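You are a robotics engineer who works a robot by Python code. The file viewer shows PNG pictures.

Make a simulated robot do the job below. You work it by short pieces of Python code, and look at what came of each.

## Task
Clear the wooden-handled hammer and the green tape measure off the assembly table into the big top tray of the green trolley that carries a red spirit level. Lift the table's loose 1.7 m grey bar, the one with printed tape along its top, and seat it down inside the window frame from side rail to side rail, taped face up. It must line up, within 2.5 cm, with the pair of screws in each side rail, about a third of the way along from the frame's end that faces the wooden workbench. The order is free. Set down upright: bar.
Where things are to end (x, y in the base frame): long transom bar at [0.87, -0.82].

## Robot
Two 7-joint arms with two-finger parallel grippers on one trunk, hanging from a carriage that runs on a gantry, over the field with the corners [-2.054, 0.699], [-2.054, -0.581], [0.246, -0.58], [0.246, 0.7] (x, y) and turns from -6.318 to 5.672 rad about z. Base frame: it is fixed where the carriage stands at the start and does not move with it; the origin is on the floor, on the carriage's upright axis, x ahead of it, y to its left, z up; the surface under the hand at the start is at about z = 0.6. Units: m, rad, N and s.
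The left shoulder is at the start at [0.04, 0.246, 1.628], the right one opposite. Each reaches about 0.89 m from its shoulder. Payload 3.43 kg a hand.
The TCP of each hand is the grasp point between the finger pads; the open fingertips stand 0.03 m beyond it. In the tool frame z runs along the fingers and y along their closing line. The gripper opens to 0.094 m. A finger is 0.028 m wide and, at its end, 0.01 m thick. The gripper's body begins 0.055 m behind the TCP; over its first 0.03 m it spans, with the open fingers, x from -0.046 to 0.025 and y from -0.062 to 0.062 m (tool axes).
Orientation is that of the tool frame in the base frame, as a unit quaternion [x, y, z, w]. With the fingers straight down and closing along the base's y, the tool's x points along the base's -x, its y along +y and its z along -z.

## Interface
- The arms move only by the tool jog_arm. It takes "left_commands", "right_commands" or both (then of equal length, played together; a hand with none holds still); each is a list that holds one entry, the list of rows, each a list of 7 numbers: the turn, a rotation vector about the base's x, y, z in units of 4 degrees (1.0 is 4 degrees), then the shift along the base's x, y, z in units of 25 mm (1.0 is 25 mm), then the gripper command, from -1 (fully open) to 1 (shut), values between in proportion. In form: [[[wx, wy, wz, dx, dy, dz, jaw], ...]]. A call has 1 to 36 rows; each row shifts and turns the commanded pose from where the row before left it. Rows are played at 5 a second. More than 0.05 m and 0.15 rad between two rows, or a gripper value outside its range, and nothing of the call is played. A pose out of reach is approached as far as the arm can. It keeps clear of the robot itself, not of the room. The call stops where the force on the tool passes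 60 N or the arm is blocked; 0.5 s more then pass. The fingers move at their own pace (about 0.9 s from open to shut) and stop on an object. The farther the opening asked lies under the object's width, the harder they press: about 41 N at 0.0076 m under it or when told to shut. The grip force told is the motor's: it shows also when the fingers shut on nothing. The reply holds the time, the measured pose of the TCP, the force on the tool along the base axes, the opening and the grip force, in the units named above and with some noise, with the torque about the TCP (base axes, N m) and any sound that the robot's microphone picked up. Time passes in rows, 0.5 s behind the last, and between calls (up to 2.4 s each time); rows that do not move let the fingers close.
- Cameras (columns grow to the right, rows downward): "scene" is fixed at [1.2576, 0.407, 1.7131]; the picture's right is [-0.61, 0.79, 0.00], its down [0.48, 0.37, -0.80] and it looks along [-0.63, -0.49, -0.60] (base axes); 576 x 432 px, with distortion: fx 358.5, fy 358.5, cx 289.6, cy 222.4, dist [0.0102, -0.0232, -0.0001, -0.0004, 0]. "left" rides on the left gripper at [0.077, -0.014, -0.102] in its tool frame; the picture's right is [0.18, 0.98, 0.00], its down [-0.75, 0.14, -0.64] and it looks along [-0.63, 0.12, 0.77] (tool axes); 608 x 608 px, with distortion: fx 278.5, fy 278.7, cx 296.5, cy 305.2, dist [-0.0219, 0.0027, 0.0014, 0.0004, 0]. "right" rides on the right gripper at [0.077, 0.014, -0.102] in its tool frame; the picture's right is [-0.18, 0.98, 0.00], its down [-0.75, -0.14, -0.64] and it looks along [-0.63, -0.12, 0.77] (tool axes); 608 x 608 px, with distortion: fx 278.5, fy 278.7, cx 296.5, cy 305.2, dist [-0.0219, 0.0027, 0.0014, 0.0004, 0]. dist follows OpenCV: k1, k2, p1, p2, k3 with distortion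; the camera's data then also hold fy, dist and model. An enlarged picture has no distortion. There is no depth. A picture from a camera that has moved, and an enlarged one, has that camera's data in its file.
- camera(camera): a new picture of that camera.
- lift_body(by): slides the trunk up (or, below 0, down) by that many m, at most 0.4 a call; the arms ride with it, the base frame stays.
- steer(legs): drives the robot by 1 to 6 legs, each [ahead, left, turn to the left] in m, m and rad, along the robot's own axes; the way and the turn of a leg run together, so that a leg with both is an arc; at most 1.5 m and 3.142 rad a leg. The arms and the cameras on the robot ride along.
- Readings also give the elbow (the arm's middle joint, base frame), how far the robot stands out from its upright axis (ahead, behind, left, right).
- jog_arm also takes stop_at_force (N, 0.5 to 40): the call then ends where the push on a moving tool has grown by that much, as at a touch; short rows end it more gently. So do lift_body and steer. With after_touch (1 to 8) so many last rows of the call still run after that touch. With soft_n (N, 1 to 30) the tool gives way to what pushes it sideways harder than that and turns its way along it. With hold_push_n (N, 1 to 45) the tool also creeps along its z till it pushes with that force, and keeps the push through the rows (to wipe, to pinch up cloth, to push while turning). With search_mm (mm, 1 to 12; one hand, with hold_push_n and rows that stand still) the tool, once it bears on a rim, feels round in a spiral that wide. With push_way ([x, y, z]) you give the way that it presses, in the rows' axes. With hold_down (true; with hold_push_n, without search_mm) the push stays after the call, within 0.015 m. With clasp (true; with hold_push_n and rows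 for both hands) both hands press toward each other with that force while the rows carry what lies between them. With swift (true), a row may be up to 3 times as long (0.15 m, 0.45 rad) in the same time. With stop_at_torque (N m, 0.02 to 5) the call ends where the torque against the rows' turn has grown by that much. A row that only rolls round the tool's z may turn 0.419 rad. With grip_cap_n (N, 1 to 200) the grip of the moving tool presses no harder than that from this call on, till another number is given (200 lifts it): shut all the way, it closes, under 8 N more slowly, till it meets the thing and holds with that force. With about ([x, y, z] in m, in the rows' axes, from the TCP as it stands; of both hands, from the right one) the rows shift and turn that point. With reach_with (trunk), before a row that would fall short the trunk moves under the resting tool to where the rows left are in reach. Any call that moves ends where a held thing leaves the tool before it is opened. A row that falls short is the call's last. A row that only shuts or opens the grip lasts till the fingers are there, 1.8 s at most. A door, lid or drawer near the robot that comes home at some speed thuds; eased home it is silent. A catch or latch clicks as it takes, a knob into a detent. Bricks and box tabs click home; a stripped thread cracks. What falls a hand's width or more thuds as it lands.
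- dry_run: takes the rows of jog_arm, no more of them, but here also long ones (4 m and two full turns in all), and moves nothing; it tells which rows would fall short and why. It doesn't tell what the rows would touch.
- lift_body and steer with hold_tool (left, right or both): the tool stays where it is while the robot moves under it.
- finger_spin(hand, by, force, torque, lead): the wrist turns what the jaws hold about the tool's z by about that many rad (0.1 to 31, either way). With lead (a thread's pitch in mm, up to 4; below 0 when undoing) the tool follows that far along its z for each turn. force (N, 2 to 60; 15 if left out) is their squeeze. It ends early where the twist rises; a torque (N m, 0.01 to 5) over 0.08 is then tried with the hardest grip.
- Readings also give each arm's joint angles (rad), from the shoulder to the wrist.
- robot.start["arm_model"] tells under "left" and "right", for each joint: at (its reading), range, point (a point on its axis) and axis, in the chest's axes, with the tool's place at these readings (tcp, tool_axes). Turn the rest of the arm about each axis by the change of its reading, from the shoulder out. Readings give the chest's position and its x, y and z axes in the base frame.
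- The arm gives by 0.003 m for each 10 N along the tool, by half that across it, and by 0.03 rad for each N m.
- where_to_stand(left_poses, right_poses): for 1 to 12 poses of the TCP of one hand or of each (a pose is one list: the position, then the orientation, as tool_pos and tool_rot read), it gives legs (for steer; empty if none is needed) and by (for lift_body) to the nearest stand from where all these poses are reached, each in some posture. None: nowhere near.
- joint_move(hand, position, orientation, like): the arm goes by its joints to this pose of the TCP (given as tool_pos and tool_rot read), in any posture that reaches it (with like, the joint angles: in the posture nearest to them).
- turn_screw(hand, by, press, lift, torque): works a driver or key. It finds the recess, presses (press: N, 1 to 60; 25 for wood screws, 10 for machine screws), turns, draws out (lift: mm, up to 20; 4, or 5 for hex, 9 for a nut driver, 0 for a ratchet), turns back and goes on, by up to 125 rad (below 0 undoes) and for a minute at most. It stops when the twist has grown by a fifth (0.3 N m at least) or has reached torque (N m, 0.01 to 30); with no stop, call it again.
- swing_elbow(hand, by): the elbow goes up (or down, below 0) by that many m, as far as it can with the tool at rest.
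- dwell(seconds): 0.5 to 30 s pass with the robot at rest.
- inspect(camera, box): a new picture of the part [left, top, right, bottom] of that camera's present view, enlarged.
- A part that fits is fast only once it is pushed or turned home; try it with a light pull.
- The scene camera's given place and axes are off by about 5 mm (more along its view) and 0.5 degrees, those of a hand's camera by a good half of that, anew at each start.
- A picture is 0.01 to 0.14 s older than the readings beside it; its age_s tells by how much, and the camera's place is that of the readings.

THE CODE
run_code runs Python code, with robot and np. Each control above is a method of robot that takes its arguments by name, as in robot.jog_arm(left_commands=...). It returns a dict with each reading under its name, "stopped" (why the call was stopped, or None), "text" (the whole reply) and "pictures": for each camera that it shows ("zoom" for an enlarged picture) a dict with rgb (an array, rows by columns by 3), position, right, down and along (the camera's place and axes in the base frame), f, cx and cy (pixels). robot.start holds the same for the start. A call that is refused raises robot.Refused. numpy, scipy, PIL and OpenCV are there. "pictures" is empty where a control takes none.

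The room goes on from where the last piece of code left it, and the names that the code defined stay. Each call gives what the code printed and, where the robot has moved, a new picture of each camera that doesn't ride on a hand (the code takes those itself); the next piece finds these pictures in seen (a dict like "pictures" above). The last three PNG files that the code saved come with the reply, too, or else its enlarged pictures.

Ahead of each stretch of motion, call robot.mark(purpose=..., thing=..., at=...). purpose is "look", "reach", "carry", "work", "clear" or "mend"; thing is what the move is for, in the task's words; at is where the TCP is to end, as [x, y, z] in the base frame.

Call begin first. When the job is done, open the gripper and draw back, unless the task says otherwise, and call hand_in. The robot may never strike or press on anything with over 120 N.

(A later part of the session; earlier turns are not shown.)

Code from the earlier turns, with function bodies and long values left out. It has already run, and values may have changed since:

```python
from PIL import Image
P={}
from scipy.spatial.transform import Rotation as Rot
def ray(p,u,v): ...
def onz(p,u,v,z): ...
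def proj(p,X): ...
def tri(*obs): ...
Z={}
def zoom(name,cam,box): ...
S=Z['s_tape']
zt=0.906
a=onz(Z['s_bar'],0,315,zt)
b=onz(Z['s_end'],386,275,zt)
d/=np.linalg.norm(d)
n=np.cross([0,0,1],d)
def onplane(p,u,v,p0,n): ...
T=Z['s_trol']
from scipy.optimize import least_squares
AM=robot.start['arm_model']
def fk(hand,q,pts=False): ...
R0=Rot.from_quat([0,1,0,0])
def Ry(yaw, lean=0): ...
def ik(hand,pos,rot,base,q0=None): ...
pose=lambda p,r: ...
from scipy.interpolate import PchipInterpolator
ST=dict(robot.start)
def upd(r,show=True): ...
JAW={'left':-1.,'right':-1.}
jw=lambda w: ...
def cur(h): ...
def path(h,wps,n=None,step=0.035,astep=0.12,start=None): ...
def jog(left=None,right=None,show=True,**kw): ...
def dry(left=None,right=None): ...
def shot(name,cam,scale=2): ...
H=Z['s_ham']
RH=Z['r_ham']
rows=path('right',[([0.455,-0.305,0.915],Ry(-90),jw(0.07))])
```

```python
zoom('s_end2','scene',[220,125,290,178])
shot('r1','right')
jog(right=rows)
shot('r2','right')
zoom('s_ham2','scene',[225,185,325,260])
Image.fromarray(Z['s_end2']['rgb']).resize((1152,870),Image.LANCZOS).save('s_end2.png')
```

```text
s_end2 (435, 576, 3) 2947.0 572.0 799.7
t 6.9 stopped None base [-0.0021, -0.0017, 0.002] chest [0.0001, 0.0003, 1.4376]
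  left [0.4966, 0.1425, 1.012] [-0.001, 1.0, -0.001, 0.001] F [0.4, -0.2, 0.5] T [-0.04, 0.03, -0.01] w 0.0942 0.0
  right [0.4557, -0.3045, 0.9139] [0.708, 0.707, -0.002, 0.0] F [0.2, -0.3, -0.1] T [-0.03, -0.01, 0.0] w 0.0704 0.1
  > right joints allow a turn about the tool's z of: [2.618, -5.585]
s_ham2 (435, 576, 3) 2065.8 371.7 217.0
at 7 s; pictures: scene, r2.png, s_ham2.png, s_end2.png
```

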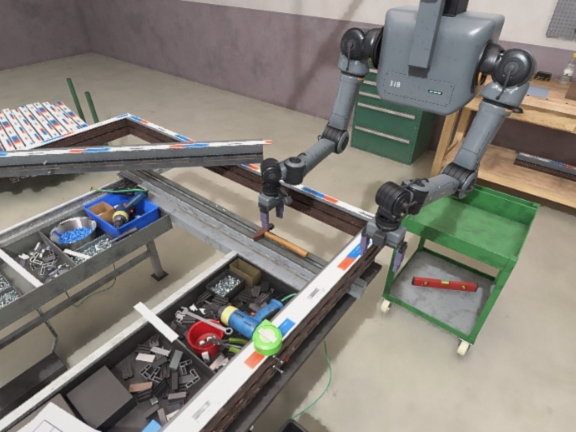

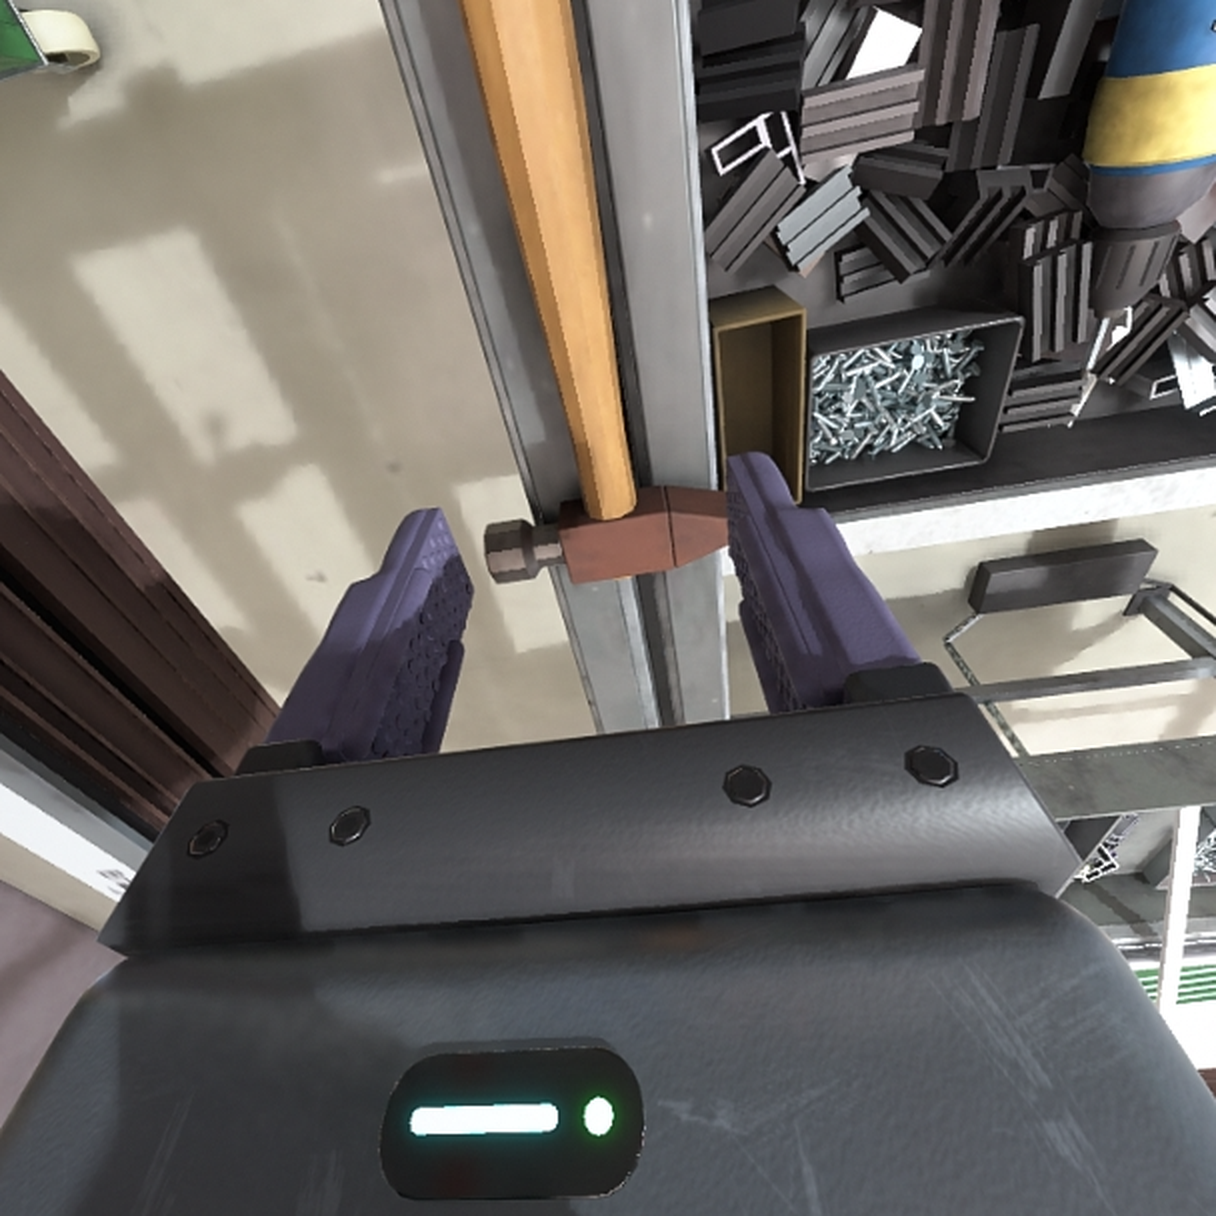

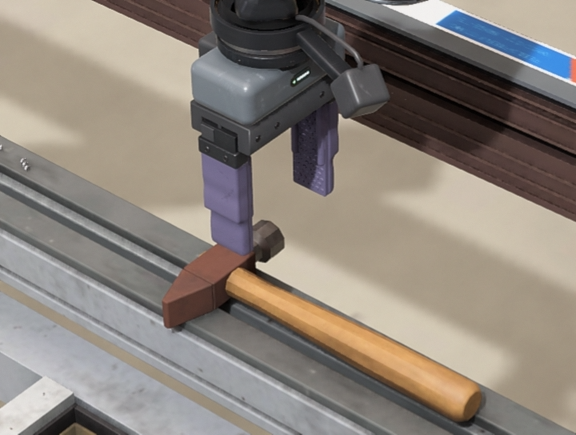

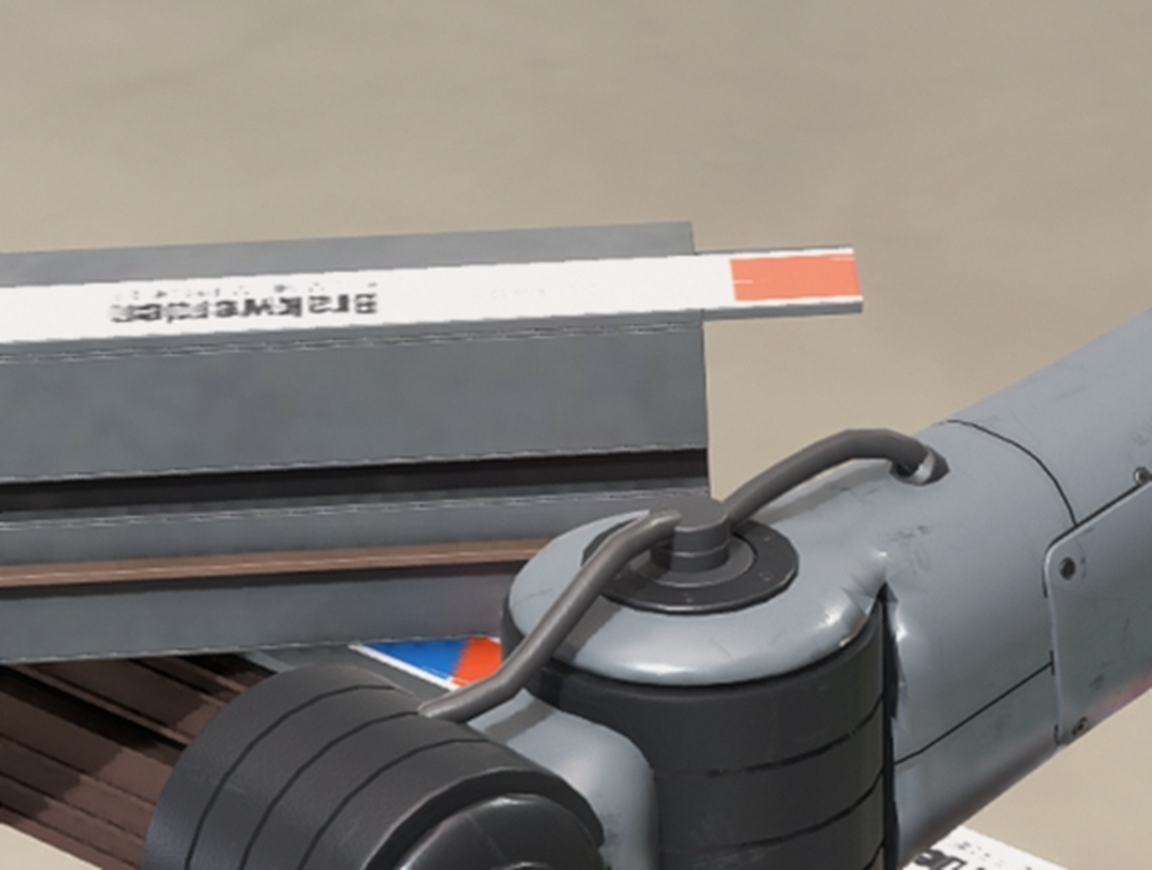

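```python
R2=Z['r2']
print(tri((R2,675/2,567/2),(RH,108,187)),tri((R2,668/2,512/2),(RH,178,173)),tri((R2,573/2,583/2),(RH,65,29)),tri((R2,559/2,531/2),(RH,136,9)))
print(tri((R2,675/2,567/2),(RH,108,187),(H,140,174)),tri((R2,573/2,583/2),(RH,65,29),(H,187,138)))
for q in [(563,400),(621,400),(463,0),(567,0)]: print(onz(R2,q[0]/2,q[1]/2,0.83))
E=Z['s_end2']
for q in [(691,222),(694,252),(702,310),(853,246),(863,299)]:
    X=onz(E,q[0]/2,q[1]/2,1.003);print(X,(X-b)@d,(X-b)@n)
```

```text
(array([ 0.4773, -0.3662,  0.8273]), [0.0002, 0.0002]) (array([ 0.4779, -0.3369,  0.8312]), [0.0008, 0.0008]) (array([ 0.4339, -0.366 ,  0.8278]), [0.0001, 0.0001]) (array([ 0.4344, -0.3386,  0.8296]), [0.0001, 0.0001])
(array([ 0.477, -0.362,  0.839]), [0.0036, 0.0022, 0.0024]) (array([ 0.4355, -0.3609,  0.8414]), [0.004, 0.0026, 0.0028])
[ 0.4474 -0.2889  0.83  ]
[ 0.4663 -0.2925  0.83  ]
[ 0.4452 -0.1942  0.83  ]
[ 0.4687 -0.1988  0.83  ]
[ 0.0812 -0.6742  1.003 ] -0.00044413187352986385 -0.060509800315470215
[ 0.0961 -0.66    1.003 ] -0.00024168989870104838 -0.03993916089009418
[ 0.1236 -0.6327  1.003 ] -0.000473451413691792 -0.001199729102916733
[ 0.0651 -0.6268  1.003 ] -0.045615054465169176 -0.03889791440442777
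[ 0.0904 -0.6018  1.003 ] -0.045820536470940296 -0.003307805494392587
at 7 s; pictures: none, as the robot has not moved
```

```python
shot('l2','left')
p=zoom('s_lf','scene',[345,215,425,285])
Image.fromarray(Z['r1']['rgb']).resize((1216,1216),Image.LANCZOS).save('r1.png')
Image.fromarray(p['rgb']).resize((1152,870),Image.LANCZOS).save('s_lf.png')
print(ST['left_tool_pos'])
```

```text
s_lf (435, 576, 3) 2227.8 -304.6 46.0
[0.4966, 0.1425, 1.012]
at 7 s; pictures: l2.png, r1.png, s_lf.png
```

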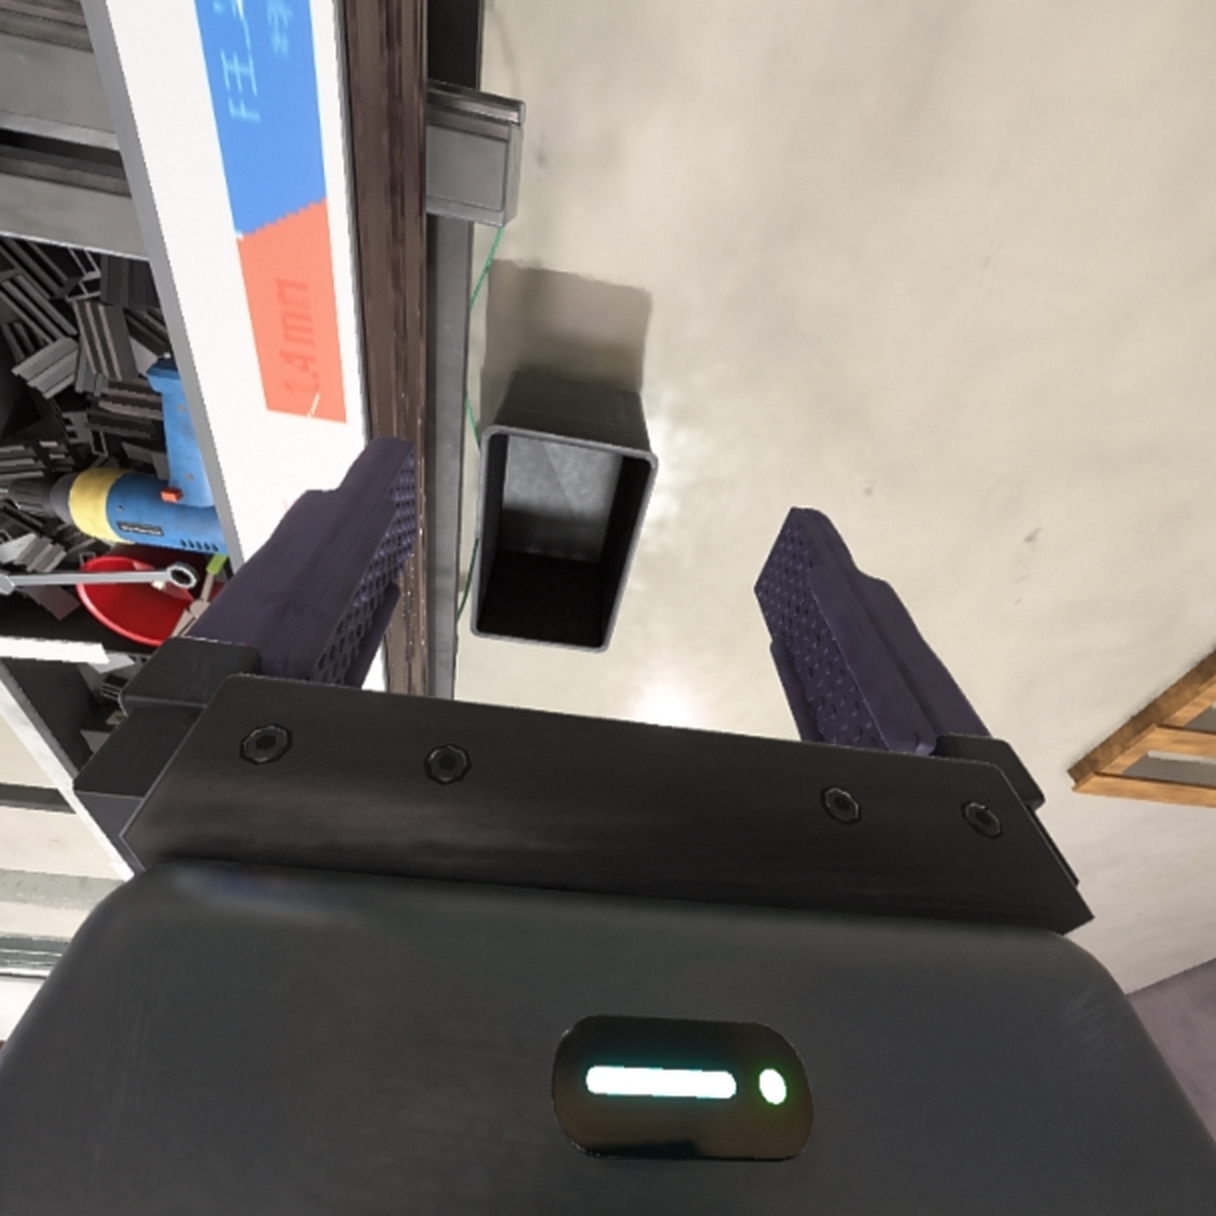

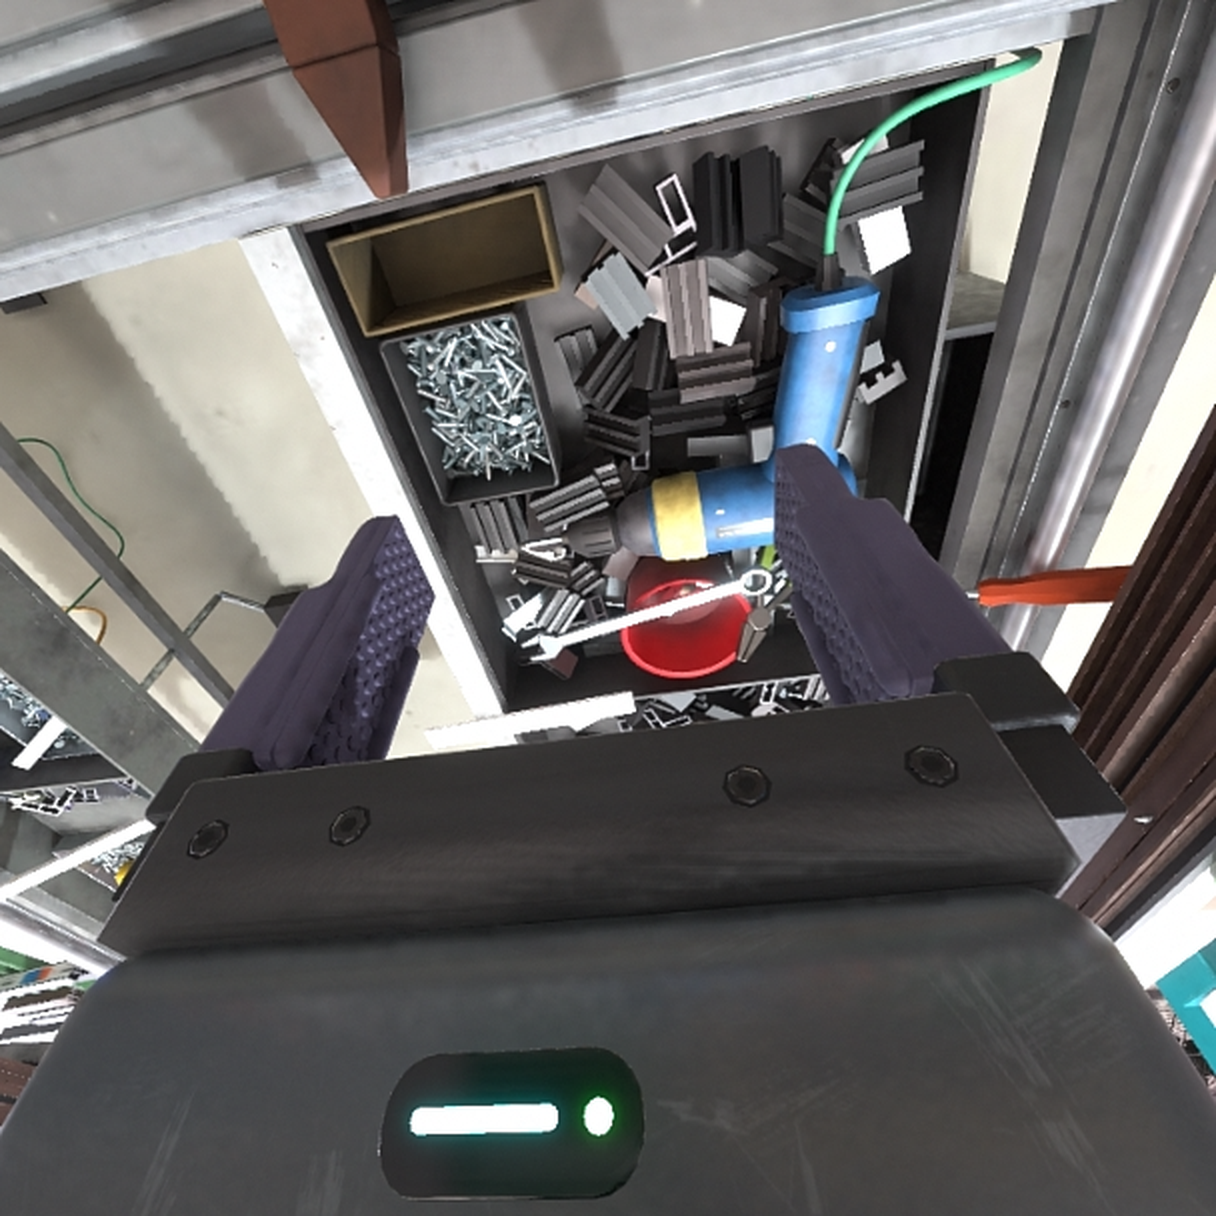

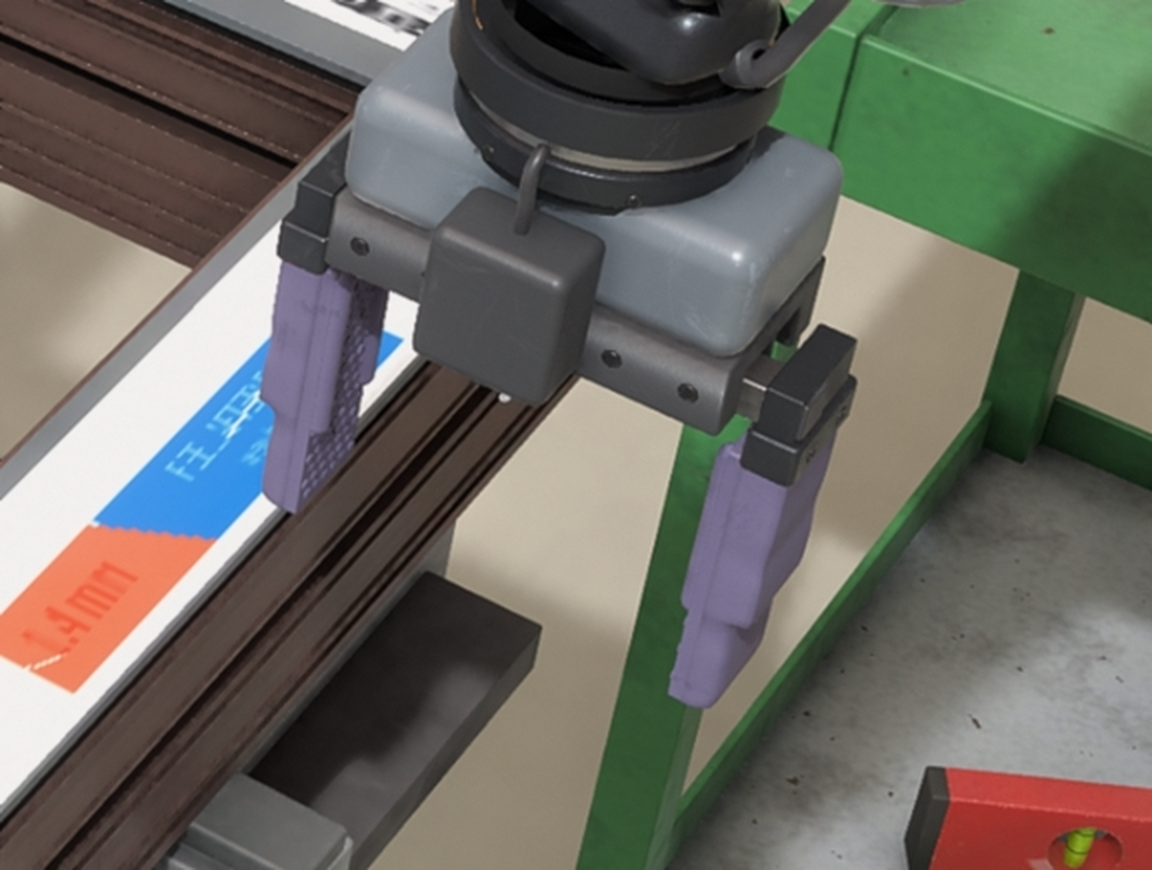

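```python
Z['s0']=P['scene'];Z['l0']=P['left'];Z['r0']=P['right']
OBS={
'blue_in':[('s_tape',349,108),('l_tape',212,123),('r_tape',314,64)],
'blue_out':[('s_tape',389,133),('l_tape',311,136),('r_tape',440,45)],
'sc1h':[('s_tape',322,325),('l_tape',416,311)],'sc2h':[('s_tape',322,372),('l_tape',436,223)],
'tapec':[('s_tape',244,117),('l_tape',105,323),('r_tape',204,333)],
'clip1':[('s_tape',219,158),('r_tape',230,418)],'clip2':[('s_tape',300,210),('r_tape',444,392)],'clip3':[('s_tape',203,178),('r_tape',213,459)],'clip4':[('s_tape',282,232),('r_tape',420,434)],
'h1':[('r2',337.2,283.2),('r_ham',108,187),('s_ham',140,174),('r1',145.5,33.5)],
'h2':[('r2',333.7,255.7),('r_ham',170,173),('s_ham',174,189),('r1',188.5,22)],
'h3':[('r2',286.2,291.2),('r_ham',65,29),('s_ham',187,138)],
'h4':[('r2',279.2,265.2),('r_ham',130,9),('s_ham',220,155)],
'or1':[('s_corner',171,338),('l0',200.7,150.7),('l2',133.2,204.5)],
'or2':[('s_corner',203,355),('l0',223.2,154.7),('l2',172.7,210.7),('s_lf',37,346)],
'box1':[('r_ham',74,336),('r1',162.7,120.7),('r2',402,252)],
'box2':[('r_ham',275,281),('r1',269.7,92.7),('r2',357.5,163)],
'box3':[('r_ham',291,384),('r1',279.5,144.2),('r2',403,152.5)],
'ring':[('s_tape',65,173),('r0',358,237.5),('r1',377.7,290),('l0',134,241.7),('l2',90.7,287)],
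'lf1':[('s_lf',149,250)],'lf2':[('s_lf',352,344)],
}
OBS['box1']=OBS['box1'][:2]
OBS['box4']=[('r_ham',107,430),('r1',183.2,168.2),('r2',401,252)]
KNOWN={'lf1':([0.4968,0.1428-0.052,0.9822],0.002),'lf2':([0.4968,0.1428+0.052,0.9822],0.002)}
LEVEL=['blue_in','blue_out','or1','or2']
CI={'s':0,'l':1,'r':2};CAL=np.zeros((3,6))
def cc(name,cal=None):
    p=dict(Z[name]);c=(CAL if cal is None else cal)[CI[name[0]]]
    M=np.c_[p['right'],p['down'],p['along']];p['position']=p['position']+M@c[:3]
    M=M@Rot.from_rotvec(c[3:]).as_matrix();p['right'],p['down'],p['along']=M.T;return p
def BA():
    global CAL,PTS
    names=list(OBS)
    X0=[KNOWN[k][0] if k in KNOWN else tri(*[(Z[a],u,v) for a,u,v in OBS[k]])[0] for k in names]
    sig=np.array([[.004,.004,.008,.007,.007,.007],[.002,.002,.004,.004,.004,.004],[.002,.002,.004,.004,.004,.004]])
    def f(x,lab=False):
        cal=x[:18].reshape(3,6);X=x[18:].reshape(-1,3);C={};r=list((cal/sig).ravel());
        for k,Xk in zip(names,X):
            for a,u,v in OBS[k]:
                if a not in C:C[a]=cc(a,cal)
                s=1.2 if a[0]=='s' else np.hypot(0.6,0.0015*C[a]['f'])
                e=(proj(C[a],Xk)-[u,v])/s;r+=list(e)
                if lab and np.abs(e).max()>2:print('  big',k,a,e)
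            if k in KNOWN:r+=list((Xk-KNOWN[k][0])/KNOWN[k][1])
        zs=np.array([X[names.index(k)][2] for k in LEVEL]);r+=list((zs-zs.mean())/0.0003)
        return np.array(r)
    s=least_squares(f,np.r_[CAL.ravel(),np.ravel(X0)],loss='soft_l1',x_scale=0.003)
    f(s.x,True);CAL=s.x[:18].reshape(3,6);PTS=dict(zip(names,s.x[18:].reshape(-1,3)))
    print(CAL,s.cost)
BA()
for k,v in PTS.items():print(k,v)
```

```text
big clip1 s_tape [2.887  0.0078]
[[ 0.0015  0.0006 -0.0016 -0.0057 -0.0043 -0.0077]
 [-0.0011  0.0016  0.0003 -0.0024 -0.0027 -0.0024]
 [ 0.0034  0.0011 -0.0008 -0.0022 -0.0088 -0.0034]] 16.87433023213027
blue_in [0.7699 0.0195 0.9049]
blue_out [0.7695 0.0486 0.905 ]
sc1h [0.8707 0.082  0.8757]
sc2h [0.8707 0.0816 0.8289]
tapec [ 0.8299 -0.0064  0.9371]
clip1 [0.8599 0.0057 0.9429]
clip2 [0.8587 0.0589 0.9433]
clip3 [0.8757 0.0064 0.9433]
clip4 [0.8748 0.0596 0.9433]
h1 [ 0.478  -0.3675  0.8278]
h2 [ 0.4786 -0.3407  0.829 ]
h3 [ 0.4348 -0.3665  0.8295]
h4 [ 0.4343 -0.3413  0.828 ]
or1 [0.5184 0.0193 0.905 ]
or2 [0.5182 0.0483 0.9049]
box1 [ 0.5244 -0.4432  0.6772]
box2 [ 0.5221 -0.3174  0.6765]
box3 [ 0.5749 -0.3193  0.6639]
ring [ 0.8051 -0.2076  0.6852]
lf1 [0.4981 0.0906 0.9809]
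lf2 [0.497  0.1954 0.9818]
box4 [ 0.5757 -0.4426  0.6759]
at 7 s; pictures: none, as the robot has not moved
```

```python
C=cc('s_corner');X=onz(C,401,154,0.905);print('corner',X,onplane(C,383,238,X,np.array([1.,0,0])))
print('beam end',tri((cc('l2'),251,109),(cc('l0'),267,96.5),(cc('s_corner'),281,425)))
C=cc('s_ham');print('head bottom',onplane(C,175,216,PTS['h2'],np.array([1.,0,0])))
C=cc('r2')
for q in [(563,400),(621,400),(463,0),(567,0)]: print(onz(C,q[0]/2,q[1]/2,0.816))
jog(right=path('right',[([0.456,-0.311,0.85],Ry(-90),jw(0.055))],step=0.025))
jog(right=path('right',[([0.456,-0.311,0.835],Ry(-90),jw(0.055))],n=3),stop_at_force=5)
shot('r3','right');zoom('s_ham3','scene',[225,195,325,270])
```

```text
corner [0.1913 0.0547 0.905 ] [0.1913 0.0554 0.8062]
beam end (array([0.4531, 0.0903, 0.8014]), [0.0013, 0.002, 0.0033])
head bottom [ 0.4786 -0.3398  0.8088]
[ 0.4467 -0.2951  0.816 ]
[ 0.4672 -0.2991  0.816 ]
[ 0.4447 -0.1925  0.816 ]
[ 0.4701 -0.1976  0.816 ]
t 8.3 stopped None base [-0.0021, -0.0017, 0.002] chest [0.0002, 0.0003, 1.4376]
  left [0.4968, 0.1426, 1.0121] [-0.001, 1.0, -0.001, 0.001] F [0.2, 0.4, -0.2] T [0.04, -0.02, 0.0] w 0.0942 0.1
  right [0.4565, -0.3106, 0.8513] [0.708, 0.706, 0.001, 0.0] F [0.8, 0.1, 0.9] T [0.03, 0.03, 0.0] w 0.0563 0.0
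  > right joints allow a turn about the tool's z of: [1.222, -6.283]
t 9.4 stopped None base [-0.0021, -0.0017, 0.002] chest [0.0002, 0.0003, 1.4376]
  left [0.4967, 0.1425, 1.012] [-0.001, 1.0, -0.001, 0.001] F [0.0, -0.3, -0.1] T [0.02, 0.01, 0.01] w 0.0942 0.0
  right [0.4545, -0.3103, 0.8357] [0.705, 0.709, 0.001, -0.001] F [-0.2, -0.1, -0.1] T [0.01, 0.0, -0.03] w 0.0563 0.1
  > right joints allow a turn about the tool's z of: [0.873, -6.283]
s_ham3 (435, 576, 3) 2065.8 371.7 159.3
at 9 s; pictures: scene, r3.png, s_ham3.png
```

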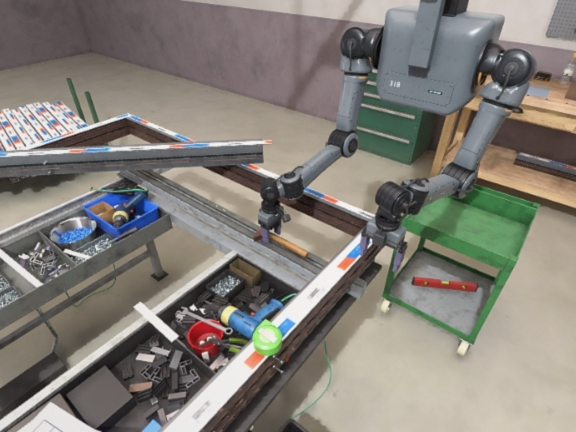

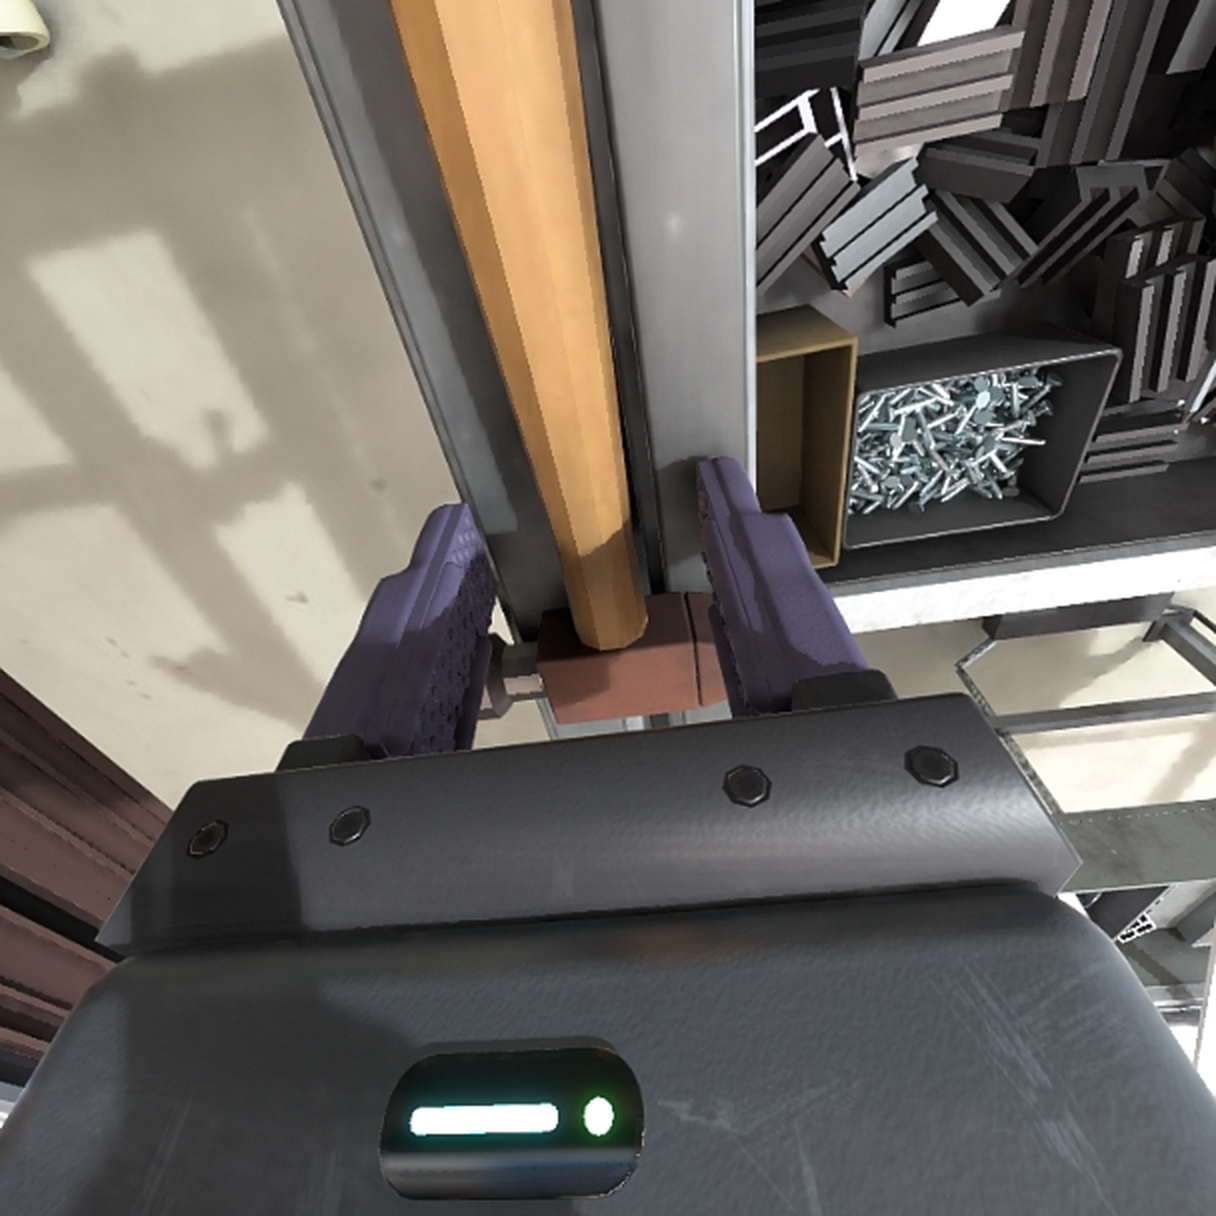

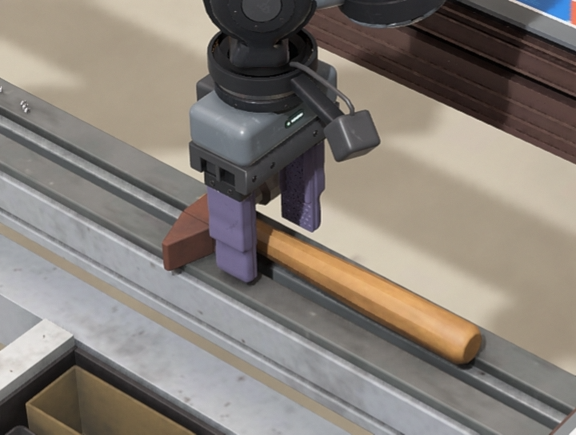

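```python
jog(right=[[0,0,0,0,0,0,1]])
print(ST['right_joint angles'],ST['right_elbow'])
if 0.012<ST['right_grip_width']<0.035:
    robot.mark(purpose='carry',thing='wooden-handled hammer',at=[0.46,-0.24,1.02])
    jog(right=path('right',[([0.455,-0.305,0.90],Ry(-90),1),([0.46,-0.24,1.02],Ry(-90),1)],step=0.03))
    print(ST['right_joint angles'],ST['right_elbow'])
shot('r4','right')
```

```text
t 10.4 stopped None base [-0.0021, -0.0017, 0.002] chest [0.0003, 0.0003, 1.4376]
  left [0.4968, 0.1425, 1.0121] [-0.001, 1.0, -0.001, 0.001] F [0.1, -0.2, 0.5] T [0.03, 0.01, -0.01] w 0.0942 0.1
  right [0.4548, -0.3103, 0.8359] [0.705, 0.709, 0.002, -0.001] F [0.8, 0.1, 1.0] T [0.02, -0.05, -0.04] w 0.0237 41.9
  > right joints allow a turn about the tool's z of: [0.873, -6.283]
[0.175, -0.091, 0.169, 1.271, 0.686, -1.388, 0.737] [0.1284, -0.2207, 1.1083]
t 12.9 stopped None base [-0.0021, -0.0017, 0.002] chest [0.0, 0.0004, 1.4374]
  left [0.4964, 0.1427, 1.0119] [-0.001, 1.0, -0.001, 0.001] F [-0.3, 0.6, 1.9] T [0.01, 0.0, 0.0] w 0.0942 0.2
  right [0.4596, -0.2417, 1.0189] [0.708, 0.706, -0.001, -0.001] F [0.0, -0.1, -4.3] T [0.08, 0.02, 0.0] w 0.0237 40.5
  > right joints allow a turn about the tool's z of: [1.745, -1.047]
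[0.213, 0.255, -0.375, 1.777, 0.794, -2.014, 1.161] [0.1374, -0.3162, 1.121]
at 13 s; pictures: scene, r4.png
```

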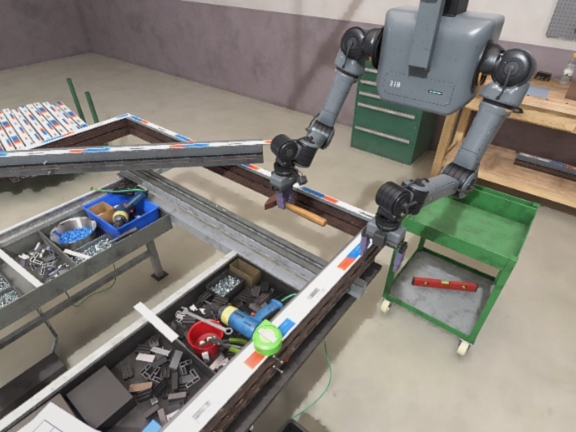

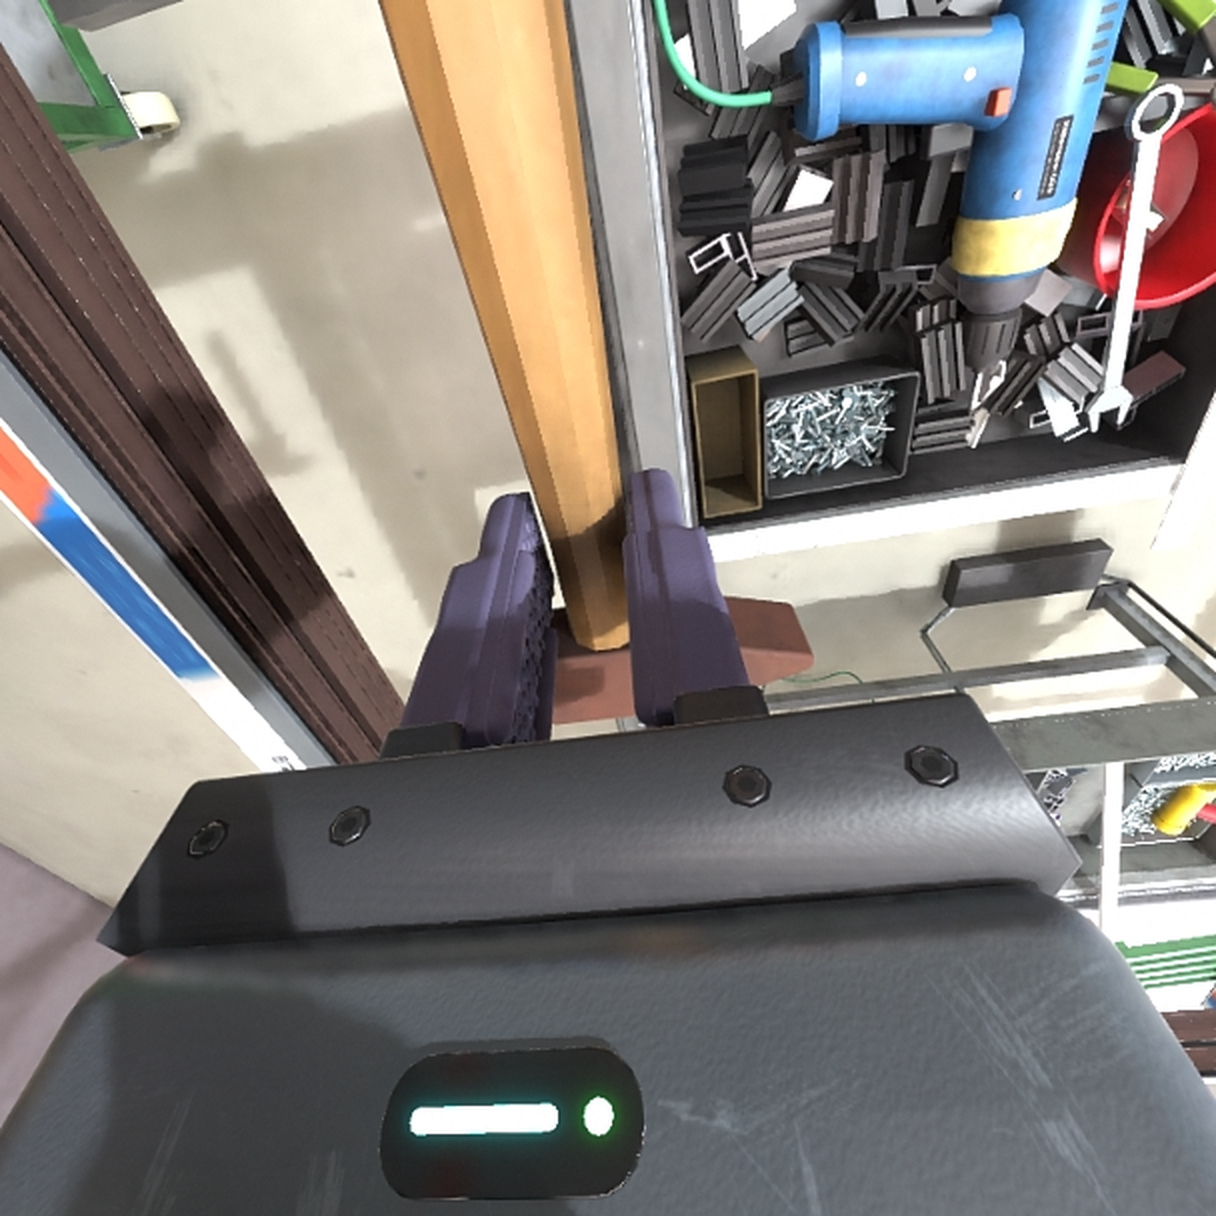

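```python
C=cc('s_tape');pts=np.array([onz(C,u,v,0.9375)[:2] for u,v in [(181,205),(187,232),(210,254),(250,264),(290,252),(313,230),(321,202),(314,174),(291,150)]])
s=least_squares(lambda x:np.linalg.norm(pts-x[:2],axis=1)-x[2],[0.86,0.03,0.037]);print(s.x,s.fun)
robot.mark(purpose='reach',thing='green tape measure',at=[0.867,0.031,0.939])
upd(robot.steer(legs=[[0.235,-0.085,0]]))
shot('l3','left');shot('r5','right')
rows=path('left',[([s.x[0],s.x[1],0.995],Ry(0),-1)],step=0.03);dry(left=rows)
jog(left=rows)
shot('l4','left')
```

```text
[0.8676 0.0323 0.0369] [-0.0004  0.0002 -0.      0.0002  0.      0.0001 -0.0003 -0.0004  0.0006]
t 14.9 stopped None base [0.2234, -0.0859, -0.01] chest [0.2238, -0.0867, 1.4375]
  left [0.7223, 0.0532, 1.0108] [0.003, 1.0, 0.0, 0.0] F [-0.3, -0.2, 0.0] T [-0.02, 0.03, -0.02] w 0.0942 0.1
  right [0.6843, -0.3311, 1.0193] [0.71, 0.704, -0.001, 0.002] F [0.6, -0.2, -3.5] T [0.06, 0.01, 0.01] w 0.0237 40.8
every row is in reach
t 17.0 stopped None base [0.2239, -0.0861, -0.01] chest [0.224, -0.0868, 1.4375]
  left [0.8683, 0.0302, 0.997] [0.002, 1.0, 0.0, -0.001] F [-0.4, 0.5, 0.1] T [-0.01, 0.02, -0.02] w 0.0942 0.1
  right [0.6843, -0.3311, 1.0189] [0.71, 0.704, -0.001, 0.002] F [0.3, -1.0, -3.6] T [0.09, -0.06, 0.0] w 0.0237 41.0
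  > left joints allow a turn about the tool's z of: [4.189, -3.84]
at 17 s; pictures: scene, l3.png, r5.png, l4.png
```

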